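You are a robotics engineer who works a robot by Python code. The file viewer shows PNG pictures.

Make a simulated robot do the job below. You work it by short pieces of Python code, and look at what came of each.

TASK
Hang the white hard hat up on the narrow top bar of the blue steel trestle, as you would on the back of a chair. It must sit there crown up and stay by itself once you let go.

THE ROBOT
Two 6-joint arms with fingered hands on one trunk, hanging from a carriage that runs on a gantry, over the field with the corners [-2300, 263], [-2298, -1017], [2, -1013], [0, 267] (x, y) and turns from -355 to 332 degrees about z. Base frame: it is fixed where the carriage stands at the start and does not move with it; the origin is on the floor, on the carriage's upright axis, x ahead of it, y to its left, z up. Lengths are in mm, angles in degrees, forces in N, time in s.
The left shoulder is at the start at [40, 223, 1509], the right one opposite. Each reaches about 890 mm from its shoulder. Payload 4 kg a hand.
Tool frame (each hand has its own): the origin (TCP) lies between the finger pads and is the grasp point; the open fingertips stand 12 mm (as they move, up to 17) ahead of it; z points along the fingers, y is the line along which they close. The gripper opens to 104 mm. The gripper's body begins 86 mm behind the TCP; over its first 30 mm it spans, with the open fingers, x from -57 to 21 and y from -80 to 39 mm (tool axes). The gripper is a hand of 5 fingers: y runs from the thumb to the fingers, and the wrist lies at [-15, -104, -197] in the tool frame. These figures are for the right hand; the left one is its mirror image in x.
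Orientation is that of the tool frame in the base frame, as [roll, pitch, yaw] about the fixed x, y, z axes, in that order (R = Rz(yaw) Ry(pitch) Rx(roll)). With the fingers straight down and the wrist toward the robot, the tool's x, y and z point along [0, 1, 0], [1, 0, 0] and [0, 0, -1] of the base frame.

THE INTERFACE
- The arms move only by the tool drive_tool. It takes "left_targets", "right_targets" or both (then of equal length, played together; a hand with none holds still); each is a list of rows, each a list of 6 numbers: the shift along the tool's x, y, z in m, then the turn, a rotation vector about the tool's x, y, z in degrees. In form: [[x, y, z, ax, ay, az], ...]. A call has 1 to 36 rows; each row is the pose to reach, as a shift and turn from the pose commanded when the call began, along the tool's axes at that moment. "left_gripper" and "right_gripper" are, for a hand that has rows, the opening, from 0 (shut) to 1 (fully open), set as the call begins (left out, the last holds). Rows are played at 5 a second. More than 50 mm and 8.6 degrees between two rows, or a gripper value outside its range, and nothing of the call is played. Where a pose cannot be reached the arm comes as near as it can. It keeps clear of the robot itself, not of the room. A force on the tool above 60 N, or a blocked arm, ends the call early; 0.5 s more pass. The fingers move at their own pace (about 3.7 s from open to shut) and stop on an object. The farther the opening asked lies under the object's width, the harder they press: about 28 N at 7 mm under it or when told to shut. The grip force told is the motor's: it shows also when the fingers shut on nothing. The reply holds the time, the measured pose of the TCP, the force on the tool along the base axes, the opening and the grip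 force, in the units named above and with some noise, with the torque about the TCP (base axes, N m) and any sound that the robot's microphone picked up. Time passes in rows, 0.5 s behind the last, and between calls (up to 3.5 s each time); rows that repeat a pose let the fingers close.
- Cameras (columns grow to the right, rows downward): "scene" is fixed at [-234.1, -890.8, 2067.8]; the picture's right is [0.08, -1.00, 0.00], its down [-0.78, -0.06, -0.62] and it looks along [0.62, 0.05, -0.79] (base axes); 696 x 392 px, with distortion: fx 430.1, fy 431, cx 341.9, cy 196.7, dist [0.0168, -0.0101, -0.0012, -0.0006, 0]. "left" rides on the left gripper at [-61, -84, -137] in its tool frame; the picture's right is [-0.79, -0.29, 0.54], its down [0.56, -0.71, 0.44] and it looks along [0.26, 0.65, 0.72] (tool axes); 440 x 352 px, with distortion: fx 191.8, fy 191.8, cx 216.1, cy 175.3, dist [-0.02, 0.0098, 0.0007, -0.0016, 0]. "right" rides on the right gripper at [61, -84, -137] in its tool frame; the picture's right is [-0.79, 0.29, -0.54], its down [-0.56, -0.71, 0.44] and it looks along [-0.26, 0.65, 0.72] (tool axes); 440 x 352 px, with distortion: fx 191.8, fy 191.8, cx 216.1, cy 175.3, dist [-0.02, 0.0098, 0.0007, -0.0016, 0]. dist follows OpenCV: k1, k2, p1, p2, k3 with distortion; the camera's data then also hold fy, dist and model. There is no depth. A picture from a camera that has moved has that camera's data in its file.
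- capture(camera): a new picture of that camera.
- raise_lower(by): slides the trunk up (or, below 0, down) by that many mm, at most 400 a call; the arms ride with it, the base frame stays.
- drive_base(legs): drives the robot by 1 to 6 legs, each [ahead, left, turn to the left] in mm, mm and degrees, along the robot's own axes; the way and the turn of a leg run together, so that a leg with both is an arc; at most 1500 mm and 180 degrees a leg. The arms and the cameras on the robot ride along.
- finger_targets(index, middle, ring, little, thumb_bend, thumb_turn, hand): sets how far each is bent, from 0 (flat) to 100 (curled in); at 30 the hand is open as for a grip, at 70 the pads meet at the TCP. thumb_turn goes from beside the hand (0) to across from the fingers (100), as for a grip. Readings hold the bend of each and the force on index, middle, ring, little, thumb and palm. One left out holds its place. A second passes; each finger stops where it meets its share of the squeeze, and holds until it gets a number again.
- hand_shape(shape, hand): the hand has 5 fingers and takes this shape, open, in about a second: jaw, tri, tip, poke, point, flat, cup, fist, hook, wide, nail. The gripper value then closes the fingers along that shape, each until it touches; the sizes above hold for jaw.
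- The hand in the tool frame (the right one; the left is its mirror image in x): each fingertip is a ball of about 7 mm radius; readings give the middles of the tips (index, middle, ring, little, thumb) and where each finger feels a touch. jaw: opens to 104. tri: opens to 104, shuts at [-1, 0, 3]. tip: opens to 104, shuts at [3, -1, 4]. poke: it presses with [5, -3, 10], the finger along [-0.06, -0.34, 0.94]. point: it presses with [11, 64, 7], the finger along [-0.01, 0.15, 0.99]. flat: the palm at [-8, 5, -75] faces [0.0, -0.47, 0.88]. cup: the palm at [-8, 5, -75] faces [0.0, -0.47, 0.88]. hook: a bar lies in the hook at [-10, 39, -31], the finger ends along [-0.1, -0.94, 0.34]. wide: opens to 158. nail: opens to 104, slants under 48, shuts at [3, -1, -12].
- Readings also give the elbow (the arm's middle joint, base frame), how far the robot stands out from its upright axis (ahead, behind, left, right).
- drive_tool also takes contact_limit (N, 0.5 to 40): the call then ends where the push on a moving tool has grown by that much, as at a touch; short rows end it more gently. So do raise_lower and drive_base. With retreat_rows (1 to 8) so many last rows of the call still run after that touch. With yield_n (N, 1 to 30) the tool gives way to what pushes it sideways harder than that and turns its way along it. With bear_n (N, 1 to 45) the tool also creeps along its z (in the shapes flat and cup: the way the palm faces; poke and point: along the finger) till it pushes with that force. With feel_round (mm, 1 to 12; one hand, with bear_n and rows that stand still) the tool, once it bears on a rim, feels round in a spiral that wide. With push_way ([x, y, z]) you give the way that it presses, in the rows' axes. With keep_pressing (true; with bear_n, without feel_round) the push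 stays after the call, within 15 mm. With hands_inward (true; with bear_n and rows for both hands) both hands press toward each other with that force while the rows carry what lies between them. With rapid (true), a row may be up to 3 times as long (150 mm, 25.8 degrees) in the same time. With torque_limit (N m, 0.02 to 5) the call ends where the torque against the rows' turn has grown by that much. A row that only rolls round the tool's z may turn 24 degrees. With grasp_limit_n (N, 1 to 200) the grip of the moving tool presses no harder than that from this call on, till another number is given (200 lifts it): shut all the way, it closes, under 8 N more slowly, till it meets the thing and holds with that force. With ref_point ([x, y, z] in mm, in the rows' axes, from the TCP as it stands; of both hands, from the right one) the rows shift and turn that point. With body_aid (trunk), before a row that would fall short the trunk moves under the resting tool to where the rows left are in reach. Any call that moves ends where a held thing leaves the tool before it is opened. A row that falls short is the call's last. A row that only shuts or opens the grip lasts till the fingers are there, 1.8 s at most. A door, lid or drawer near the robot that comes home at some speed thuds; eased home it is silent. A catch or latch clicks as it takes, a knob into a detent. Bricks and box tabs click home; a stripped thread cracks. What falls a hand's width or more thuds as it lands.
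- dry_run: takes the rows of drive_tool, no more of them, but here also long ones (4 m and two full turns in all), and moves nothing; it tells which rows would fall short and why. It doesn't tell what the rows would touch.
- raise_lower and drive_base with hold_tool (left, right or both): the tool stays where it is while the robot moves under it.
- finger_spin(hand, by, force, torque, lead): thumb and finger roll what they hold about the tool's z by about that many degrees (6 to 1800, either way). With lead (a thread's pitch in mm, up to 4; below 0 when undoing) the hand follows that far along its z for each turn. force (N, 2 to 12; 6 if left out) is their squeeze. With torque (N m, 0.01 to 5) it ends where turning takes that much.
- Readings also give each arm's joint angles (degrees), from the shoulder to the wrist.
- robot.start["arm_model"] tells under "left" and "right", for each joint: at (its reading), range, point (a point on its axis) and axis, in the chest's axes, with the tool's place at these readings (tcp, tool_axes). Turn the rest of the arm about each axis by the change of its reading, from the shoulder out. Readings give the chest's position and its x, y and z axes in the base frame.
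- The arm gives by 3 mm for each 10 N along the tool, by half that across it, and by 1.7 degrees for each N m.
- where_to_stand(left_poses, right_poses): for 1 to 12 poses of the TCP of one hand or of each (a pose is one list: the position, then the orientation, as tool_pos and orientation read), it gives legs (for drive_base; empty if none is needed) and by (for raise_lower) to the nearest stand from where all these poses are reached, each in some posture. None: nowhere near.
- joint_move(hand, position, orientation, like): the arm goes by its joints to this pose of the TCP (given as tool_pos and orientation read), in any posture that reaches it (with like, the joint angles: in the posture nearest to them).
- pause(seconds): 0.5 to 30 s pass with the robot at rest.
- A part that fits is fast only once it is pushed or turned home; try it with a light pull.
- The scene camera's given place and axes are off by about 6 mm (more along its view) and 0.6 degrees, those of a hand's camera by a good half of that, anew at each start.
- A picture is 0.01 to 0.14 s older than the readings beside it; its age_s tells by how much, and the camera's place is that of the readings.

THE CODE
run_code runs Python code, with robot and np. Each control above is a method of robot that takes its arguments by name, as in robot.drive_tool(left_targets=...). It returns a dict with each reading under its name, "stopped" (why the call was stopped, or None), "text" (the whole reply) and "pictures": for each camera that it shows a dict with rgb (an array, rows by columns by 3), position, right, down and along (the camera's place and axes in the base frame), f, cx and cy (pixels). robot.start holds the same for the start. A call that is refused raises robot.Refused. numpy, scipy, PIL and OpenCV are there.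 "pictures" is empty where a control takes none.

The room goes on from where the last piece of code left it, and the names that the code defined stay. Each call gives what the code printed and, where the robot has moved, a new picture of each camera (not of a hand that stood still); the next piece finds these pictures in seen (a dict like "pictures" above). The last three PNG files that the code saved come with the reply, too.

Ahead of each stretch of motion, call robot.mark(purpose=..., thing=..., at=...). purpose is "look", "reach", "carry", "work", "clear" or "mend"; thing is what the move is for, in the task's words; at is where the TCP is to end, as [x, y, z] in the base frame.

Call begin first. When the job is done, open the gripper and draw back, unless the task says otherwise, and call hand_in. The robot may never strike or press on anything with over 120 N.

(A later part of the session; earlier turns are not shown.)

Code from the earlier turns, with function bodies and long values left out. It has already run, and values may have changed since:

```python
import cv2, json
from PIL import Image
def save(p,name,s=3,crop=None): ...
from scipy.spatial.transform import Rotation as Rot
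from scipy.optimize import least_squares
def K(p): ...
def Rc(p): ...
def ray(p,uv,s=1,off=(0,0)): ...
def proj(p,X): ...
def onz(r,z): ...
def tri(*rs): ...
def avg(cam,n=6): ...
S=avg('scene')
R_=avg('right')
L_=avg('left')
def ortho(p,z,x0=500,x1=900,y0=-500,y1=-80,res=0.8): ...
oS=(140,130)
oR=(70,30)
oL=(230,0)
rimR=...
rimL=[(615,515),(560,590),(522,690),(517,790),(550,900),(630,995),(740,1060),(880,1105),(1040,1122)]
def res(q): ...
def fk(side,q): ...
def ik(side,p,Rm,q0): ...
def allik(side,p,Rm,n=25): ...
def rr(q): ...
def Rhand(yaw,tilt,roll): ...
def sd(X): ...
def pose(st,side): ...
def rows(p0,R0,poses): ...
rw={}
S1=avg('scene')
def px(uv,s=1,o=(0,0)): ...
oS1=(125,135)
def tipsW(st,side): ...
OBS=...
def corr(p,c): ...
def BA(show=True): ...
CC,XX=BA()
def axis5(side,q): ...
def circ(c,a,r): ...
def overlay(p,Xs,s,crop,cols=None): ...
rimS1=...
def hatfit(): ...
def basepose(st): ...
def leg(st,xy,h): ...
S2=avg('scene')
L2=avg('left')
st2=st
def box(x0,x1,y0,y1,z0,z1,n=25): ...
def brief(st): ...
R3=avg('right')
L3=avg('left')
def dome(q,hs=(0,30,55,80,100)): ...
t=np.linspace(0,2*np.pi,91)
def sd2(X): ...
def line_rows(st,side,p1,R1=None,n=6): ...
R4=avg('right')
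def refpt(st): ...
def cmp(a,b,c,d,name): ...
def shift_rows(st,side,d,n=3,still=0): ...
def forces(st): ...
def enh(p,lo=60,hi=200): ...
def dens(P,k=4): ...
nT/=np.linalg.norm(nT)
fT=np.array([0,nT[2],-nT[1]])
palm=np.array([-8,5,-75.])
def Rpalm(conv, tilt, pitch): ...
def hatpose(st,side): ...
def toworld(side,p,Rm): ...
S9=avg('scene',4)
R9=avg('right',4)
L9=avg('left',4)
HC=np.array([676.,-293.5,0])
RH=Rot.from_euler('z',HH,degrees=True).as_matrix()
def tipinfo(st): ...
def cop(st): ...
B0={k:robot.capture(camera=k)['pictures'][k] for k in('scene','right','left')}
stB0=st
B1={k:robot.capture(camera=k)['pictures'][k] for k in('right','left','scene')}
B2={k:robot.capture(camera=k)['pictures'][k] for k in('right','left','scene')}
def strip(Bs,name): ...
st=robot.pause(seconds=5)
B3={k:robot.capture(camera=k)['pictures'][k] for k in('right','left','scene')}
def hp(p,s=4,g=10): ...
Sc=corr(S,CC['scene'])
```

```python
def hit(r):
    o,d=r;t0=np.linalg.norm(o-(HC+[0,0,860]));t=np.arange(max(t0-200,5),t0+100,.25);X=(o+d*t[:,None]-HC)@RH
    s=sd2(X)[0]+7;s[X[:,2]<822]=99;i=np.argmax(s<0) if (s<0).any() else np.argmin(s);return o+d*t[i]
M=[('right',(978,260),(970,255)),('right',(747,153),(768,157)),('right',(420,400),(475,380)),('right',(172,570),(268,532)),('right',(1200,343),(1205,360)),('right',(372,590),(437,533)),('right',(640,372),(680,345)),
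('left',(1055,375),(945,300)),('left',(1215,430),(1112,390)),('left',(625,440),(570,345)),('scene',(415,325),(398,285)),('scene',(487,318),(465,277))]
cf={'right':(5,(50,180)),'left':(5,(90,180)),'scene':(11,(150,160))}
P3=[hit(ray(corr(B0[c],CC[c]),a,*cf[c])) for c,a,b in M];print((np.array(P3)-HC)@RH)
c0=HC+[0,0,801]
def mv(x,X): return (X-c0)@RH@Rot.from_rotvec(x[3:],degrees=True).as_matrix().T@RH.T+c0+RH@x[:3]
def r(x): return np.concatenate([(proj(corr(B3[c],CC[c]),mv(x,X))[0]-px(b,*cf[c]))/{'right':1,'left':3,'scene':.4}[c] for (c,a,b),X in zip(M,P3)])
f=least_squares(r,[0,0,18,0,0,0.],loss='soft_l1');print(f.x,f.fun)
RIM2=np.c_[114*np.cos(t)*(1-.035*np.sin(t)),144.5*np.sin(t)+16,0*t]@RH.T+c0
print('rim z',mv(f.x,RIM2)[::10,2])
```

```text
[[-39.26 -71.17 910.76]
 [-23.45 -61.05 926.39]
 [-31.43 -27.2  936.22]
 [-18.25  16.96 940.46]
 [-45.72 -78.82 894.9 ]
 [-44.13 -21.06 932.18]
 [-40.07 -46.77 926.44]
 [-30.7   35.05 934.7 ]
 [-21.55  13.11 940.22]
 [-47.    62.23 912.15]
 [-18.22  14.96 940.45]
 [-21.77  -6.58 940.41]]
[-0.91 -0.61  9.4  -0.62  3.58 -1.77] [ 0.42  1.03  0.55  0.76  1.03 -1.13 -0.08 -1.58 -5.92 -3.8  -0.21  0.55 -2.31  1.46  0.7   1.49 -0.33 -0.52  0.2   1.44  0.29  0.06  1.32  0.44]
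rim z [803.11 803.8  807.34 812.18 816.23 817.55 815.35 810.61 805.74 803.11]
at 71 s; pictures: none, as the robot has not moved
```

```python
Z=[[0.]*6]*5
st=robot.drive_tool(left_targets=Z,right_targets=Z,bear_n=25,hands_inward=True,ref_point=refpt(st));brief(st);cop(st)
B4={k:robot.capture(camera=k)['pictures'][k] for k in('right','left','scene')}
st=robot.raise_lower(by=16);brief(st);cop(st)
st=robot.pause(seconds=1.5);brief(st);cop(st);print(st['left_mean force'],st['right_mean force'],st.get('left_touch'),st.get('right_touch'))
B5={k:robot.capture(camera=k)['pictures'][k] for k in('right','left','scene')}
strip([B3,B4,B5],'c.png')
```

```text
stopped None t 73.0 chest [-53.4, -591.3, 1199.9] 23.13
left [696.8, -238.0, 899.8] hat frame [ 39.69  44.01 899.8 ] F [-10.1, 22.9, -0.1] T [0.74, 0.25, -1.25] ff [0.1, 0.0, 0.0, 0.9, 0.1, 24.0] [18.0, 26.0, 32.0, 45.0, 57.0, 25.0]
right [727.4, -315.1, 903.2] hat frame [ 39.91 -38.94 903.2 ] F [9.7, -23.0, -0.5] T [-0.68, -0.45, 1.18] ff [0.1, 0.0, 0.0, 7.1, 0.1, 19.4] [17.0, 26.0, 32.0, 43.0, 40.0, 25.0]
left F [-1.   25.01 -0.1 ] line of force meets v [-12.95 110.   868.45]
right F [  0.6  -24.95  -0.5 ] line of force meets v [  -5.78 -110.    869.69]
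stopped the held thing left the tool; the commanded pose is now the measured one t 74.3 chest [-52.7, -593.6, 1215.5] 23.13
left [697.9, -239.2, 916.9] hat frame [ 40.28  42.5  916.9 ] F [1.1, 0.1, 0.6] T [-0.01, 0.0, 0.0] ff [0.0, 0.0, 0.0, 0.1, 0.0, 0.0] [18.0, 26.0, 32.0, 46.0, 57.0, 25.0]
right [727.9, -314.9, 920.3] hat frame [ 40.45 -38.93 920.3 ] F [0.3, -0.9, 0.3] T [0.02, 0.0, 0.04] ff [0.0, 0.0, 0.1, 0.0, 0.0, 0.0] [17.0, 26.0, 32.0, 42.0, 40.0, 25.0]
left F [ 1.06 -0.31  0.6 ] line of force meets v [-203.96  110.    780.09]
right F [-0.05 -0.95  0.3 ] line of force meets v [   0.17 -110.    963.42]
stopped None t 75.8 chest [-53.1, -593.7, 1215.4] 23.13
left [697.8, -238.3, 916.5] hat frame [ 40.51  43.37 916.5 ] F [0.2, 0.0, -0.3] T [0.01, 0.02, 0.01] ff [0.1, 0.0, 0.0, 0.0, 0.1, 0.0] [18.0, 26.0, 32.0, 46.0, 57.0, 25.0]
right [727.5, -314.7, 919.3] hat frame [ 40.15 -38.6  919.3 ] F [1.0, -0.2, 0.3] T [0.01, -0.04, -0.01] ff [0.0, 0.0, 0.1, 0.0, 0.0, 0.0] [17.0, 26.0, 32.0, 44.0, 40.0, 25.0]
left F [ 0.19 -0.07 -0.3 ] line of force meets v [-233.58  110.   1435.66]
right F [ 0.86 -0.55  0.3 ] line of force meets v [ 176.2  -110.    927.78]
[0.06, 0.27, -0.11] [0.03, -0.14, 0.05] None None
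at 76 s; pictures: scene, right, left, c.png
```

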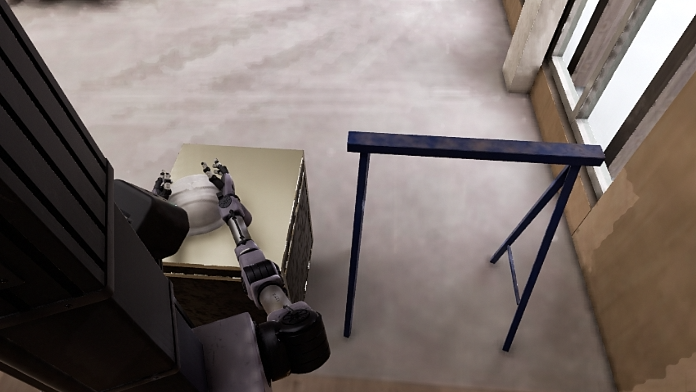

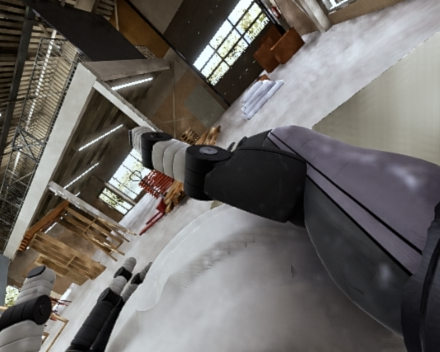

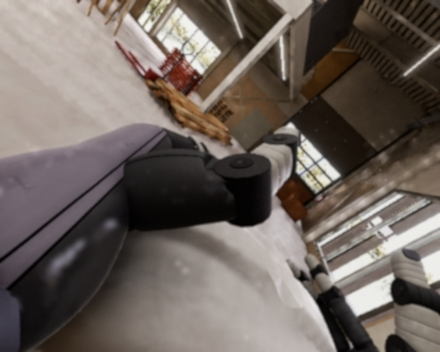

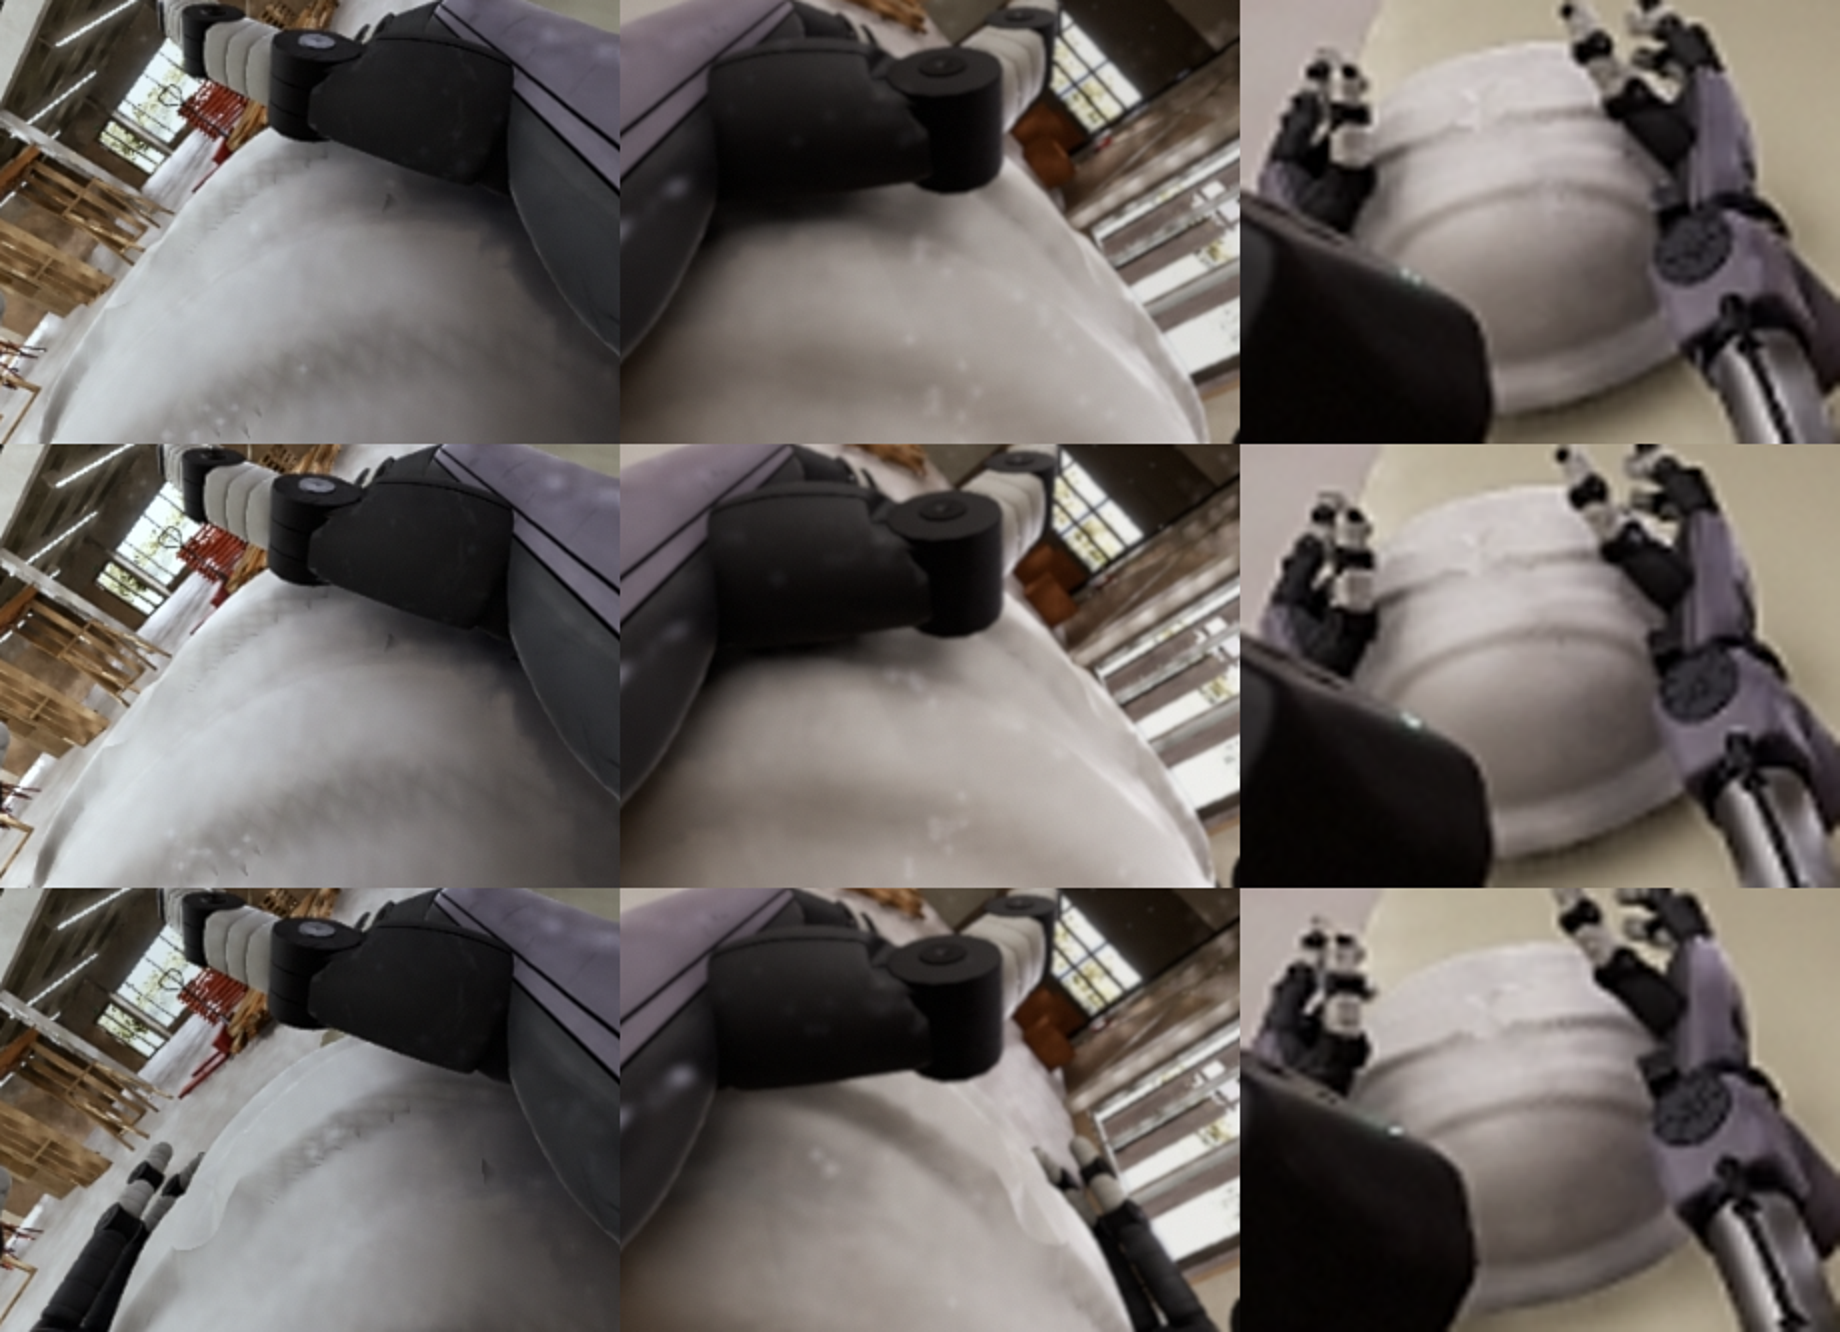

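```python
p,Rm=hatpose(stB0,'right');spot=Rm.T@(np.array([-21,-106,852])-p);print('spot',spot,(spot-palm)@fT,(spot-palm)@nT)
for conv,tilt,pitch in[(0,5,1),(0,5,6),(-3,5,3)]:
    Rm=Rpalm(conv,tilt,pitch);p=np.array([0,-108,856])-Rm@spot
    print(conv,tilt,pitch,'tcp',p,'wrist',p+Rm@[-15,-104,-197])
    for zt in (1060,1090,1120,1150,1180):
        q,e=ik('right',p+[789,0,-zt],Rm,[55,-8,0,35,60,-20,20]);print('  ',zt,q,round(e,1),fk('right',q)[2][3]+[0,0,zt])
Sc=corr(seen['scene'],CC['scene'])
RIM3=np.c_[113*np.cos(t)*(1-.035*np.sin(t)),143*np.sin(t)+16,0*t]@RH.T+c0
Image.fromarray(np.vstack([overlay(corr(p,CC['scene']),[RIM3],10,(150,160,270,245)) for p in (S9,seen['scene'])])).save('s.png')
```

```text
spot [-40.36  -8.8  -85.7 ] -17.208740255019244 -2.936579099528618
0 5 1 tcp [ 48.83 -33.38 889.14] wrist [-135.95 -158.71  888.28]
   1060 [ 54.28 -10.67   0.    49.33  40.63 -24.36  40.57] 0.0 [ 332.2  -159.28  887.21]
   1090 [ 54.23  -9.75   0.    45.16  49.37 -21.82  31.8 ] 0.0 [ 332.85 -164.75  916.38]
   1120 [ 55.38  -8.32   0.    38.91  63.06 -19.74  18.33] 0.0 [ 337.4  -173.23  951.55]
   1150 [ 61.56  -5.11   0.    22.29  95.02 -19.99 -13.22] 1.2 [ 355.78 -192.35 1013.47]
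   1180 [ 59.36  -5.13   0.    22.56  97.31 -18.95 -16.32] 11.5 [ 350.29 -192.23 1031.44]
0 5 6 tcp [ 52.09 -33.76 884.75] wrist [-133.01 -157.68  899.98]
   1060 [ 55.7  -11.25   0.    47.49  32.55 -26.87  49.81] 0.0 [ 335.85 -155.87  894.88]
   1090 [ 55.57 -10.55   0.    43.31  39.25 -23.68  42.95] 0.0 [ 336.14 -159.98  923.78]
   1120 [ 56.58  -9.49   0.    37.34  49.91 -20.6   32.33] 0.0 [ 339.93 -166.25  958.38]
   1150 [ 62.43  -6.76   0.    22.39  78.   -18.28   4.81] 0.0 [ 356.89 -182.48 1018.7 ]
   1180 [ 61.03  -6.46   0.    20.95  83.88 -17.1   -1.77] 9.9 [ 353.78 -184.3  1040.93]
-3 5 3 tcp [ 46.21 -31.01 887.42] wrist [-132.08 -165.28  892.99]
   1060 [ 55.26  -9.81   0.    48.7   43.14 -28.23  39.59] 0.0 [ 335.88 -164.39  891.71]
   1090 [ 55.28  -8.96   0.    44.24  50.95 -25.62  31.53] 0.0 [ 336.6  -169.4   921.32]
   1120 [ 56.64  -7.68   0.    37.39  63.12 -23.32  19.26] 0.0 [ 341.45 -177.03  957.79]
   1150 [ 62.42  -5.17   0.    21.63  88.62 -22.43  -6.52] 2.1 [ 357.76 -192.02 1018.22]
   1180 [ 60.19  -5.21   0.    21.86  90.93 -21.18  -9.68] 12.1 [ 352.36 -191.73 1035.96]
at 76 s; pictures: s.png
```

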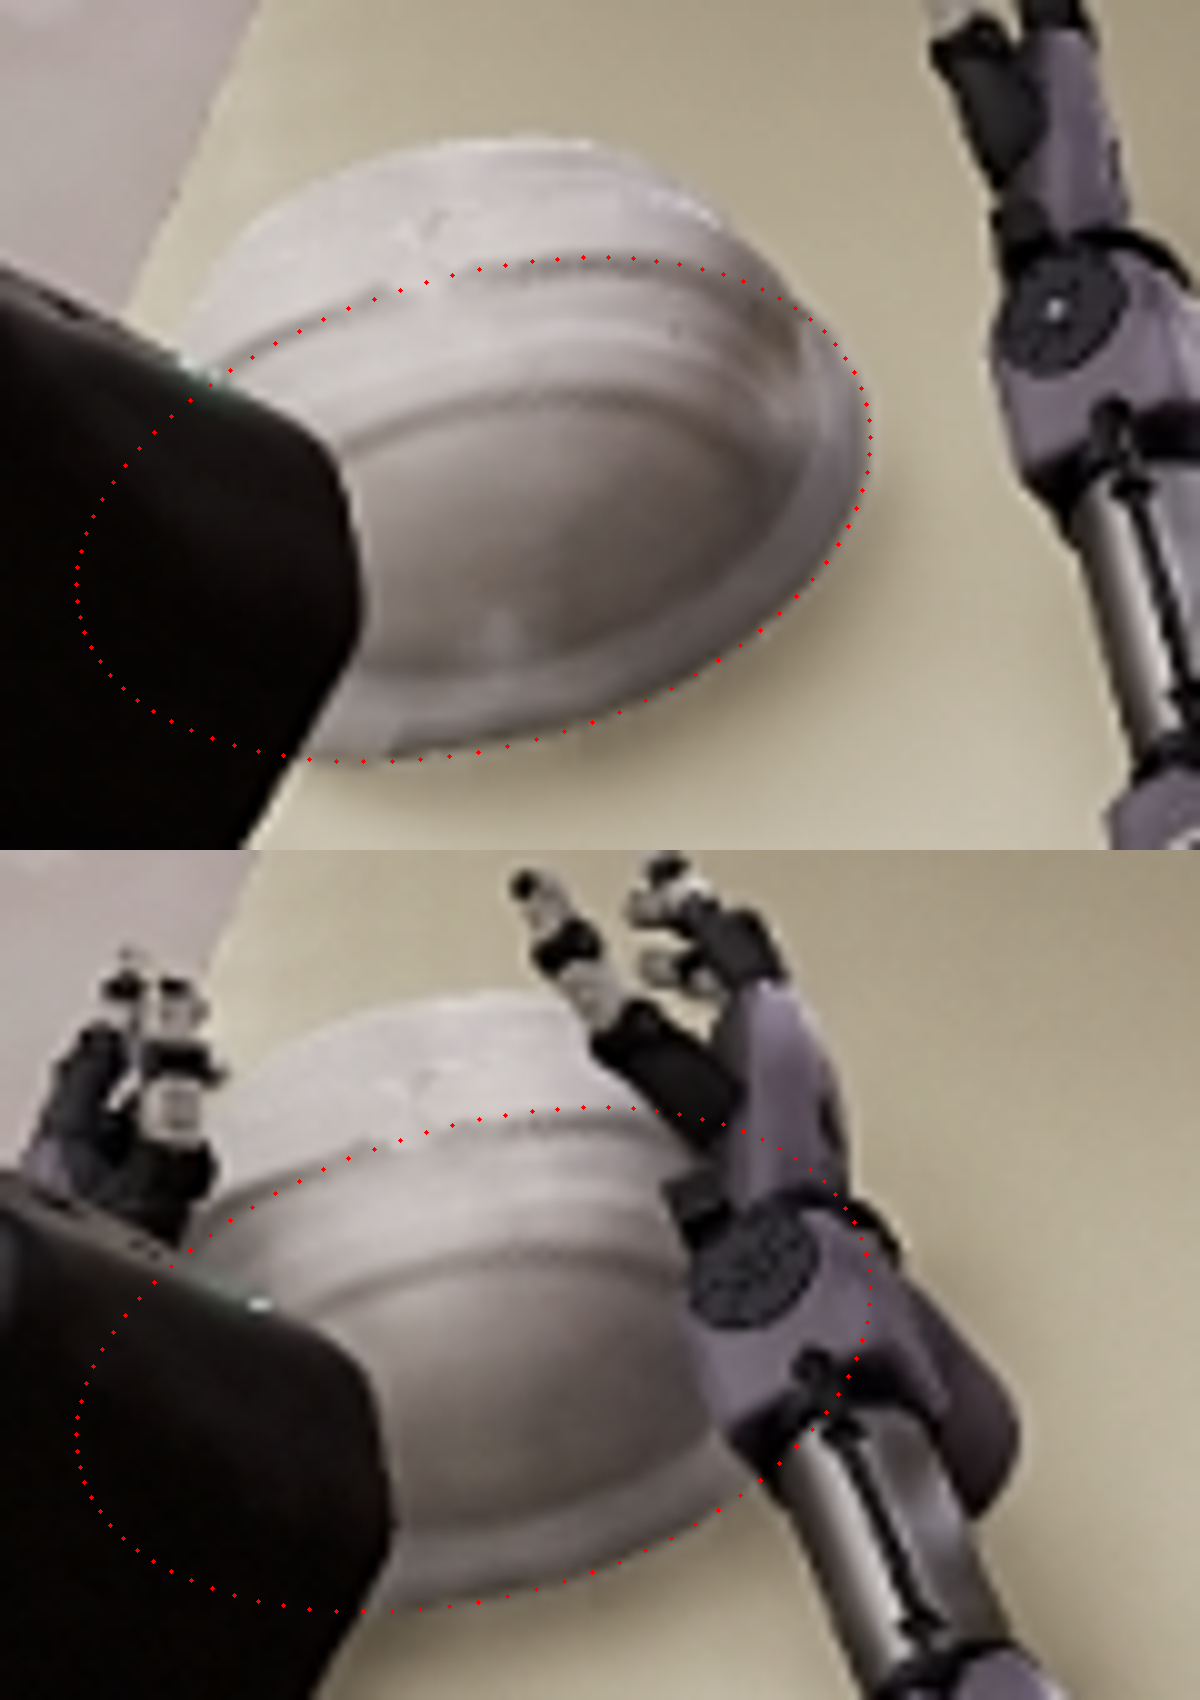

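```python
RP=Rpalm(0,4,3);gP=np.array([-1,-108,855])-RP@spot
robot.mark(purpose='mend',thing='white hard hat',at=list(map(float,toworld('right',gP,RP)[0])))
st=robot.hand_shape(shape='flat',hand='right');st=robot.hand_shape(shape='flat',hand='left')
N=8;tt=np.linspace(0,1,N+1)[1:];ss=.5*tt+.5*tt*tt*(3-2*tt)
for side in('left','right'):
    p0,R0=hatpose(st,side);p2=gP+[0,-40,110];p1=p0+[0,-30,25];rv=Rot.from_matrix(R0.T@RP).as_rotvec()
    rw[side]=rows(*pose(st,side),[toworld(side,(1-s)**2*p0+2*s*(1-s)*p1+s*s*p2,R0@Rot.from_rotvec(rv*s).as_matrix()) for s in ss])
dr=robot.dry_run(left_targets=rw['left'],right_targets=rw['right'])['text'];print(dr)
if dr.startswith('every row'):
    st=robot.drive_tool(left_targets=rw['left'],right_targets=rw['right']);brief(st)
    st=robot.raise_lower(by=-110);brief(st);tipinfo(st)
    S10=avg('scene',4);R10=avg('right',4);L10=avg('left',4);st10=st
    Image.fromarray(np.vstack([overlay(corr(p,CC['scene']),[RIM3],10,(150,160,270,245)) for p in (S9,S10)])).save('s.png')
```

```text
every row is in reach
left fingertips at the last pose, as now bent (base frame): [[740.0, -126.0, 1014.0], [748.0, -116.0, 988.0], [737.0, -124.0, 965.0], [711.0, -130.0, 942.0], [697.0, -138.0, 1046.0]]
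right fingertips at the last pose, as now bent (base frame): [[839.0, -375.0, 1012.0], [852.0, -378.0, 987.0], [843.0, -383.0, 962.0], [819.0, -396.0, 940.0], [802.0, -395.0, 1041.0]]
stopped None t 79.7 chest [-53.1, -593.8, 1215.4] 23.13
left [695.7, -207.2, 995.9] hat frame [ 49.96  73.07 995.9 ] F [-0.1, -0.1, 0.2] T [-0.02, -0.01, 0.02] ff [0.1, 0.0, 0.0, 0.0, 0.0, 0.0] [1.0, 0.0, 0.0, 0.0, 70.0, 0.0]
right [749.2, -345.9, 995.4] hat frame [ 48.9  -75.58 995.4 ] F [-0.2, -0.1, -0.1] T [0.01, -0.03, 0.0] ff [0.0, 0.0, 0.0, 0.0, 0.0, 0.1] [2.0, 0.0, 0.0, 0.0, 32.0, 1.0]
stopped None t 81.7 chest [-52.0, -592.4, 1106.1] 23.13
left [696.1, -207.7, 887.9] hat frame [ 50.15  72.46 887.9 ] F [0.3, 0.4, -0.5] T [0.0, 0.0, -0.02] ff [0.0, 0.1, 0.0, 0.0, 0.0, 0.1] [2.0, 0.0, 0.0, 0.0, 71.0, 0.0]
right [749.3, -346.0, 888.0] hat frame [ 48.96 -75.71 888.  ] F [0.0, 0.5, 0.6] T [-0.02, 0.0, -0.02] ff [0.0, 0.0, 0.1, 0.1, 0.0, 0.0] [2.0, 0.0, 0.0, 0.0, 32.0, 1.0]
left [55.5, -5.7, 0.0, 41.6, 59.9, -24.7, 24.8] 0.2 0.2
[[-15.2   93.   -19.8  123.6  132.58 904.14  81.58]
 [  9.3  105.7  -19.2  133.93 139.83 879.6   88.55]
 [ 35.    98.1  -22.3  124.57 140.87 854.32  79.69]
 [ 58.6   74.4  -36.2   96.04 143.65 832.17  61.46]
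 [-39.8   55.3  -47.    78.74 136.91 931.26  67.23]]
right [51.0, -5.3, 0.0, 49.3, 50.8, -24.4, 34.7] 0.0 0.0
[[  14.5    93.7   -19.7   123.05 -136.25  902.95   83.21]
 [ -10.1   105.7   -20.4   132.11 -144.15  878.35   89.83]
 [ -35.2    98.    -24.2   122.32 -145.52  853.74   81.21]
 [ -58.7    75.6   -36.7    95.56 -147.5   831.59   64.12]
 [  41.     57.1   -47.8    78.88 -141.96  932.07   71.28]]
at 82 s; pictures: scene, right, left, s.png
```

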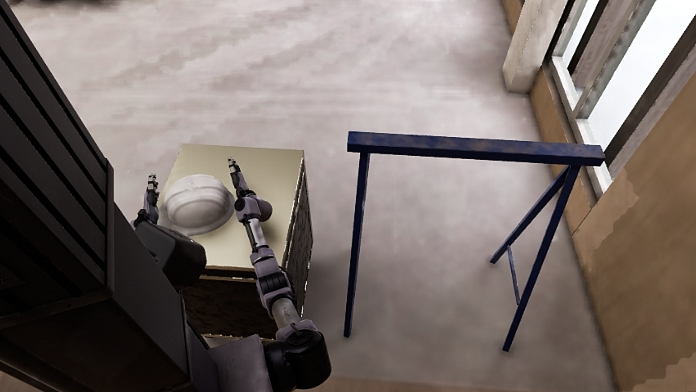

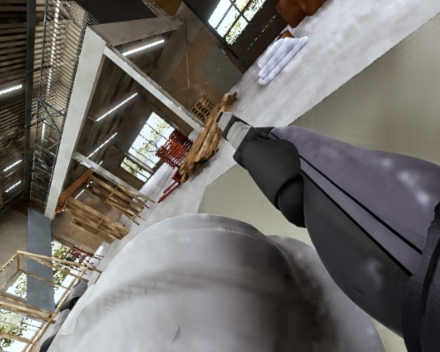

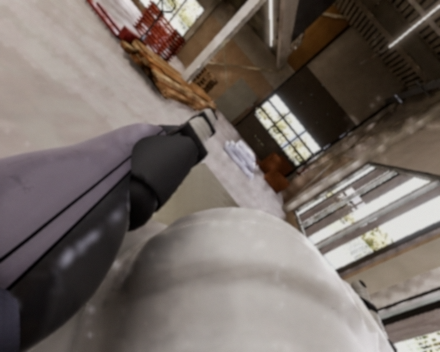

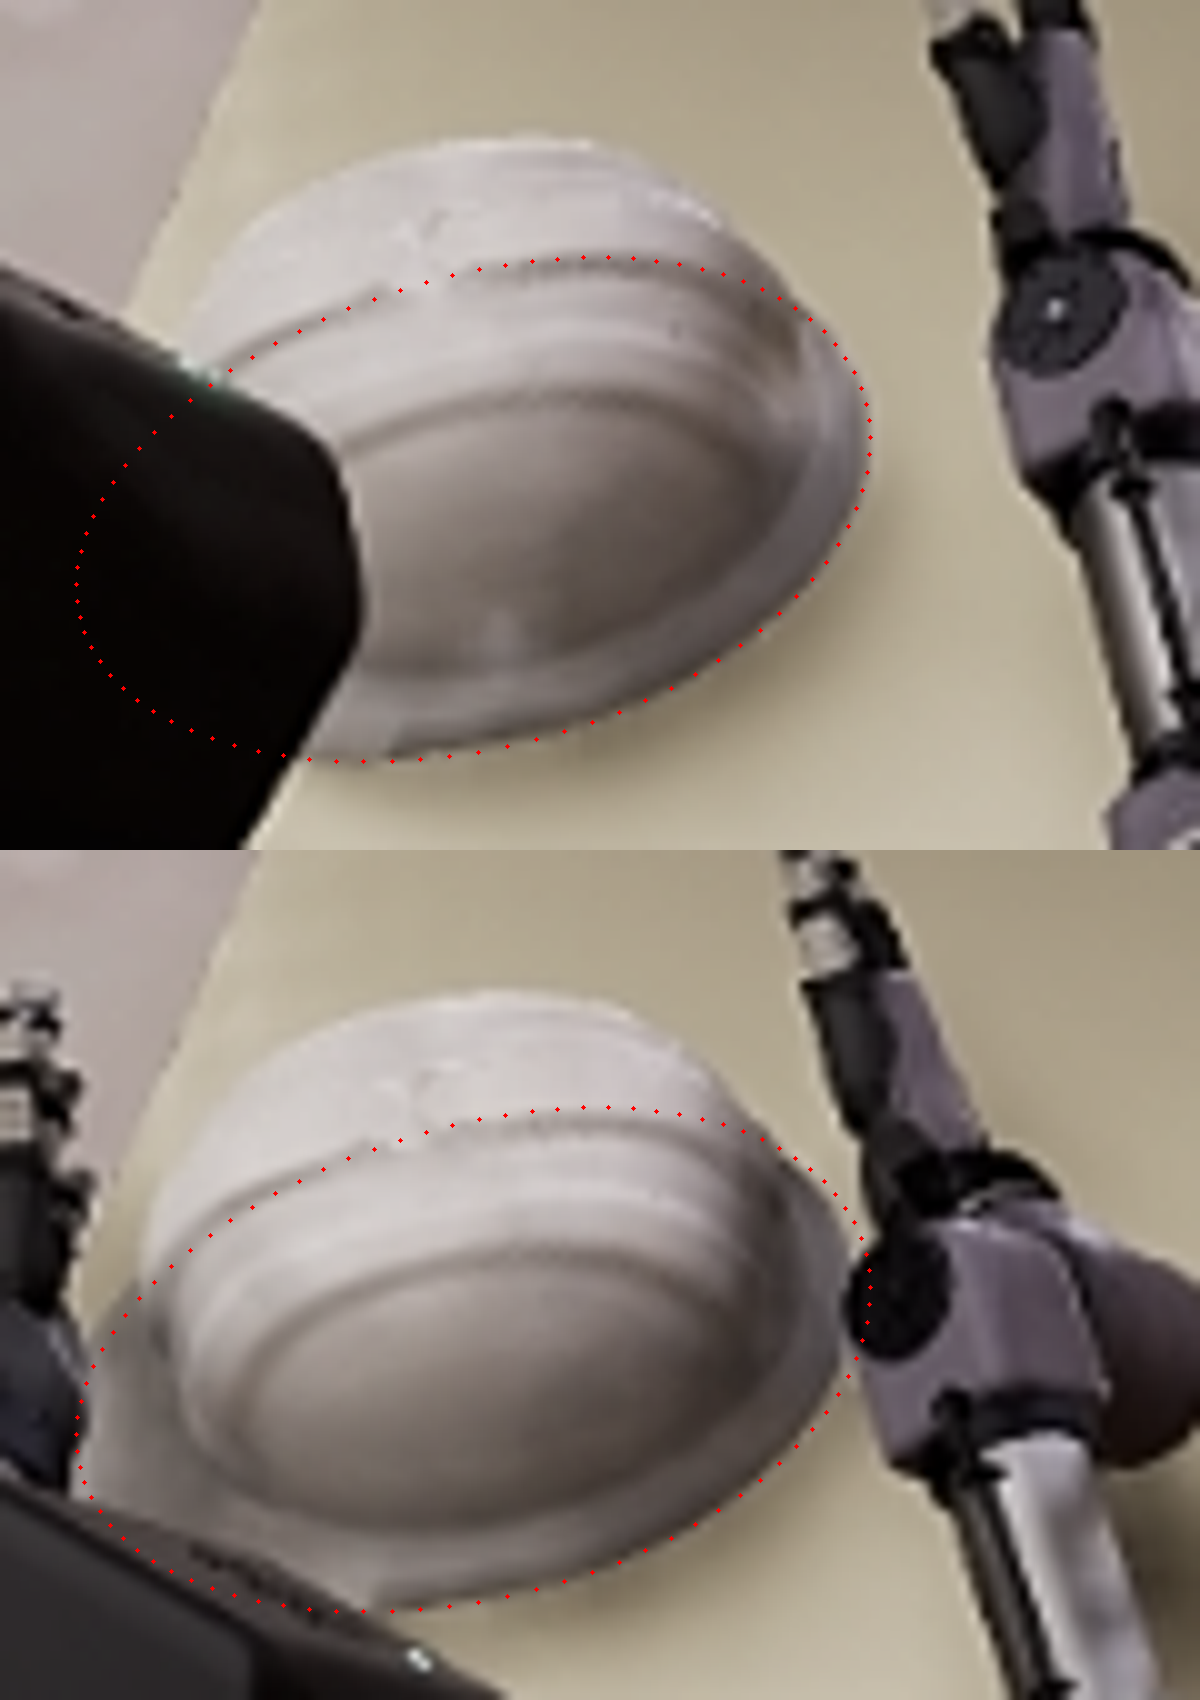

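```python
OBS+=[('right',R9,px((625,157),5,(70,200)),'FL',.5),('left',L9,px((916,818-760),5,(40,200)),'FL',.5),('right',R9,px((388,89)),'FR',1),('left',L2,px((1253,1040-600),5,(40,232)),'FR',.7),
('scene',S2,px((520,622),12,(85,115)),tipsW(st2,'left')[4],.6),('scene',S2,px((305,240),12,(85,115)),tipsW(st2,'left')[0],.6),('scene',S2,px((306,364),12,(85,115)),tipsW(st2,'left')[2],.6),
('scene',S2,px((128,577),12,(200,100)),tipsW(st2,'right')[4],.6),('scene',S2,px((260,257),12,(200,100)),tipsW(st2,'right')[2],.6),('scene',S2,px((365,312),12,(200,100)),tipsW(st2,'right')[3],.6)]
CC,XX=BA()
G=[(0,'scene',S1,px(rimS1,8,oS1)),(0,'right',R_,px(rimR,7,oR)),(0,'left',L_,px(rimL,5,oL)),
(0,'right',R3,px([(738,850),(715,910),(680,965),(640,1015),(605,1052)],3)),(0,'left',L3,px([(615,642),(690,648),(520,815),(560,900),(610,980),(670,1050)],3)),
(0,'right',R4,px([(826,325),(820,400),(790,480),(745,560),(690,635),(645,685)],4,(70,180))),
(1,'right',R9,px([(890,452),(940,438),(1000,445),(1070,475),(1140,530),(1210,610),(1260,690),(1295,755)],5,(70,200))),
(1,'left',L9,px([(775,410),(700,368),(600,343),(500,350),(410,382),(330,435),(240,530),(160,640),(100,750)],5,(40,200))),
(1,'scene',S9,px([(388,753),(480,743),(570,722),(660,688),(750,635),(820,565),(862,490),(868,420),(845,355),(810,315)],10,(150,160))),
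(2,'scene',S10,px([(372,748),(470,742),(560,722),(650,688),(740,635),(805,565),(842,490),(835,385),(795,325),(130,432),(100,470)],10,(150,160)))]
Ft=[(0,'scene',S1,px((402,760),10,(150,160)),0),(0,'right',R_,px((468,846),7,oR),0),(1,'scene',S9,px((388,753),10,(150,160)),0),(2,'scene',S10,px((372,748),10,(150,160)),0)]
# texture shifts in the scene picture
def shift(a,b,box):
    f=lambda p:(lambda g:g-cv2.GaussianBlur(g,(0,0),3))(p['rgb'].astype(np.float32).mean(2))
    A,B=f(a),f(b);ys,xs=np.mgrid[box[1]:box[3],box[0]:box[2]].astype(np.float32);best=(-1,)
    for dx in np.arange(-4,2,.1):
        for dy in np.arange(-2,3,.1):
            w=cv2.remap(B,xs+np.float32(dx),ys+np.float32(dy),cv2.INTER_CUBIC);c=np.corrcoef(w.ravel(),A[box[1]:box[3],box[0]:box[2]].ravel())[0,1]
            if c>best[0]: best=(c,dx,dy)
    return np.array(best)
s19=shift(S1,S9,(178,178,212,196));s110=shift(S1,S10,(178,178,212,196));print(s19,s110)
n0=px((420,467),8,oS)
Ft+=[(0,'scene',S1,n0,1),(0,'right',R_,px((850,385),7,oR),1),(1,'scene',S9,n0+s19[1:],1),(2,'scene',S10,n0+s110[1:],1)]
def r(x):
    P=x[:9].reshape(3,3);a,b,e,z,dz=x[9:14];Fp=x[14:].reshape(2,3);out=[]
    for k,c,p,uv in G:
        Rz=Rot.from_euler('z',P[k,2],degrees=True).as_matrix();rr_=ray(corr(p,CC[c]),uv);zz=z
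        for it in range(2):
            X=(onz(rr_,zz)-[*P[k,:2],0])@Rz;zz=z+dz*(X[:,0]/a)**2
        out+=list((np.hypot(X[:,0]/a/(1+e*X[:,1]/b),X[:,1]/b)-1)*120/1.5)
    for k,c,p,uv,j in Ft:
        out+=list((proj(corr(p,CC[c]),Rot.from_euler('z',P[k,2],degrees=True).apply(Fp[j])+[*P[k,:2],0])[0]-uv)/.4)
    return out
f=least_squares(r,[669,-279,23]*3+[113,144,0,801,0,-110,40,801,-10,-10,935.]);print(f.x,np.std(f.fun))
PH=f.x[6:9];print('rim centre in hat frame',RH.T@(np.r_[PH[:2],0]-HC))
```

```text
{'scene': array([ 0.25, -0.35,  0.08,  4.31, -4.01, -2.65]), 'right': array([ 0.21, -0.23,  0.06, -1.87, -3.63,  0.06]), 'left': array([ 0.26, -0.15,  0.57, -0.35, -1.62,  8.33])}
{'FL': array([1000.35, -116.93,  802.95]), 'FR': array([1005.82, -624.09,  801.52]), 'NL': array([ 445.92, -119.61,  804.65]), 'barFL': array([ 813.92, -824.2 , 1098.63]), 'f1': array([  536.49, -1602.89,     1.64]), 'f2': array([ 1013.19, -1603.07,     7.39]), 'notch': array([ 663.78, -298.25,  934.94]), 'rimnotch': array([ 560.05, -281.99,  795.92])}
[ 0.21  1.03 -0.23 -0.02  0.07 -0.17 -0.5   0.07  0.48 -0.63 -0.49  0.04 -1.31  1.14 -0.19 -0.13  0.05  0.18  0.08  0.07 -0.02 -0.09  0.02  0.14  0.03 -0.08
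 -0.08 -0.15 -0.02  0.18  0.06 -0.21 -0.2   0.22  0.   -0.07 -0.05  0.09 -0.95 -0.13 -0.19 -0.04 -0.58 -0.33  1.41  0.06  0.05 -0.19  0.07  0.16 -0.14 -0.41
  0.18 -0.12 -0.4  -0.18  0.2   0.04  0.16  0.02  0.12 -0.74  0.49 -0.68 -0.59 -0.46  0.56  0.6   0.37 -0.1   0.35 -0.75  0.14  0.1   0.22  0.26]
[ 0.87 -0.9   0.2 ] [ 0.82 -2.4   0.8 ]
[ 666.05 -279.36   21.47  669.47 -277.82   18.88  668.9  -272.19   18.48  114.19  142.75   -0.04  803.51    3.68  -99.62   36.36  795.46  -14.14  -15.71
  937.85] 0.9073470504971076
rim centre in hat frame [ 1.2  22.43  0.  ]
at 82 s; pictures: none, as the robot has not moved
```

```python
HC=np.array([676.,-287.7,0]);HH=19.;RH=Rot.from_euler('z',HH,degrees=True).as_matrix()
gP=np.array([0,-108,856])-RP@spot
for side in('left','right'): rw[side]=line_rows(st,side,*toworld(side,gP+[0,-9,0],RP),n=5)
robot.mark(purpose='mend',thing='white hard hat',at=list(map(float,toworld('right',gP,RP)[0])))
st=robot.drive_tool(left_targets=rw['left'],right_targets=rw['right']);brief(st)
Z=[[0.]*6]*9
st=robot.drive_tool(left_targets=Z,right_targets=Z,bear_n=18,hands_inward=True,ref_point=refpt(st));brief(st);cop(st);print(st.get('left_touch'),st.get('right_touch'))
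def snap(): return {k:robot.capture(camera=k)['pictures'][k] for k in('right','left','scene')}
C0=snap();stC0=st
print(shift(S10,C0['scene'],(180,180,208,196)))
```

```text
stopped None t 83.1 chest [-52.3, -592.6, 1106.1] 23.13
left [707.2, -228.7, 888.2] hat frame [ 48.71  45.63 888.2 ] F [-0.1, -0.6, 0.4] T [0.01, -0.01, -0.01] ff [0.0, 0.0, 0.0, 0.0, 0.0, 0.0] [1.0, 0.0, 0.0, 0.0, 71.0, 0.0]
right [737.0, -311.4, 886.4] hat frame [ 49.96 -42.27 886.4 ] F [0.4, -0.5, 0.0] T [0.03, -0.01, 0.0] ff [0.0, 0.0, 0.0, 0.0, 0.0, 0.1] [2.0, 0.0, 0.0, 0.0, 32.0, 1.0]
stopped None t 85.2 chest [-53.5, -592.8, 1105.7] 23.13
left [708.7, -237.4, 885.8] hat frame [ 47.29  36.91 885.8 ] F [-6.5, 15.7, -1.8] T [0.44, 0.11, -0.98] ff [0.1, 0.1, 0.1, 0.0, 0.0, 18.1] [1.0, 0.0, 0.0, 0.0, 71.0, 0.0]
right [732.0, -303.7, 887.1] hat frame [ 47.74 -33.36 887.1 ] F [6.2, -17.6, -1.5] T [-0.34, -0.23, 1.0] ff [0.0, 0.0, 0.1, 0.0, 0.1, 18.1] [2.0, 0.0, 0.0, 0.0, 32.0, 1.0]
left F [-1.03 16.96 -1.8 ] line of force meets v [-14.71 110.   851.27]
right F [  0.13 -18.66  -1.5 ] line of force meets v [  -5.41 -110.    859.69]
None None
[ 0.96 -1.2   0.3 ]
at 85 s; pictures: scene, right, left
```

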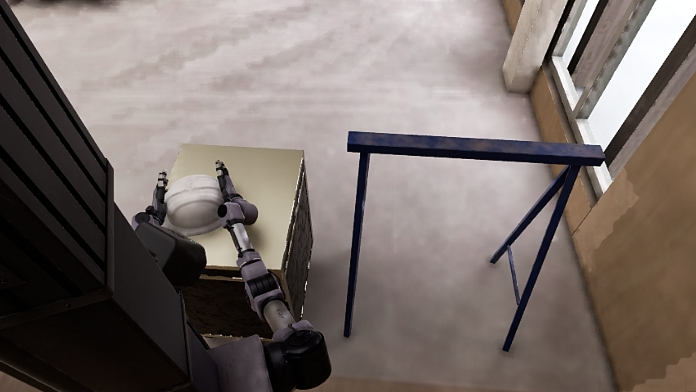

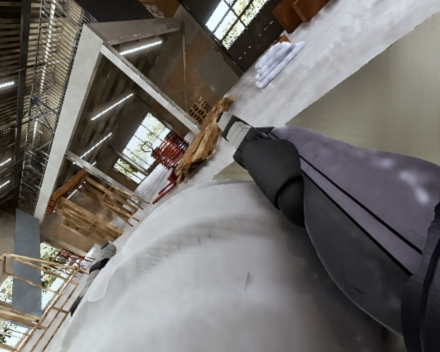

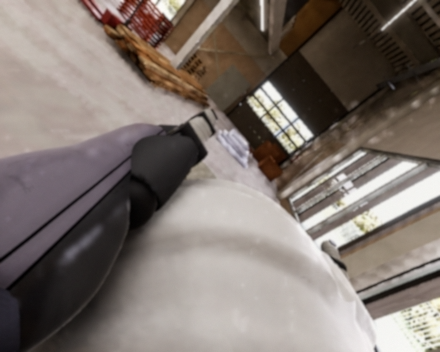

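```python
robot.mark(purpose='carry',thing='white hard hat',at=[732.,-304.,1235.])
st=robot.raise_lower(by=30);brief(st);cop(st)
C1=snap();stC1=st
st=robot.pause(seconds=2.5);brief(st);cop(st);print(st['left_mean force'],st['right_mean force'])
C2=snap();stC2=st
strip([C0,C1,C2],'c.png')
save(np.vstack([hp(b['right'])[180:,50:360] for b in(C0,C1,C2)]),'r.png',3)
```

```text
stopped None t 86.3 chest [-53.7, -593.4, 1135.0] 23.13
left [708.7, -236.3, 915.9] hat frame [ 47.65  37.95 915.9 ] F [-6.3, 17.8, -2.8] T [0.39, 0.04, -1.0] ff [0.0, 0.1, 0.0, 0.0, 0.1, 18.7] [2.0, 0.0, 0.0, 0.0, 71.0, 0.0]
right [730.7, -304.2, 916.7] hat frame [ 46.35 -33.41 916.7 ] F [6.2, -17.7, -1.4] T [-0.37, -0.2, 1.0] ff [0.0, 0.0, 0.0, 0.0, 0.0, 18.4] [2.0, 0.0, 0.0, 0.0, 32.0, 1.0]
left F [-0.16 18.88 -2.8 ] line of force meets v [ -5.5  110.   884.97]
right F [  0.1  -18.75  -1.4 ] line of force meets v [  -6.53 -110.    888.86]
stopped None t 89.0 chest [-53.4, -593.3, 1135.1] 23.13
left [707.4, -235.6, 915.8] hat frame [ 46.65  39.04 915.8 ] F [-6.2, 18.5, -1.0] T [0.44, 0.05, -1.03] ff [0.0, 0.0, 0.0, 0.0, 0.0, 18.6] [1.0, 0.0, 0.0, 0.0, 71.0, 0.0]
right [732.6, -303.3, 917.2] hat frame [ 48.44 -33.18 917.2 ] F [6.1, -16.9, -0.6] T [-0.38, -0.23, 1.04] ff [0.0, 0.0, 0.1, 0.0, 0.1, 18.6] [2.0, 0.0, 0.0, 0.0, 32.0, 1.0]
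left F [ 0.16 19.51 -1.  ] line of force meets v [ -5.66 110.   889.99]
right F [  0.27 -17.97  -0.6 ] line of force meets v [  -8.41 -110.    890.42]
[-6.27, 17.49, -1.73] [6.32, -17.52, -1.88]
at 89 s; pictures: scene, right, left, c.png, r.png
```

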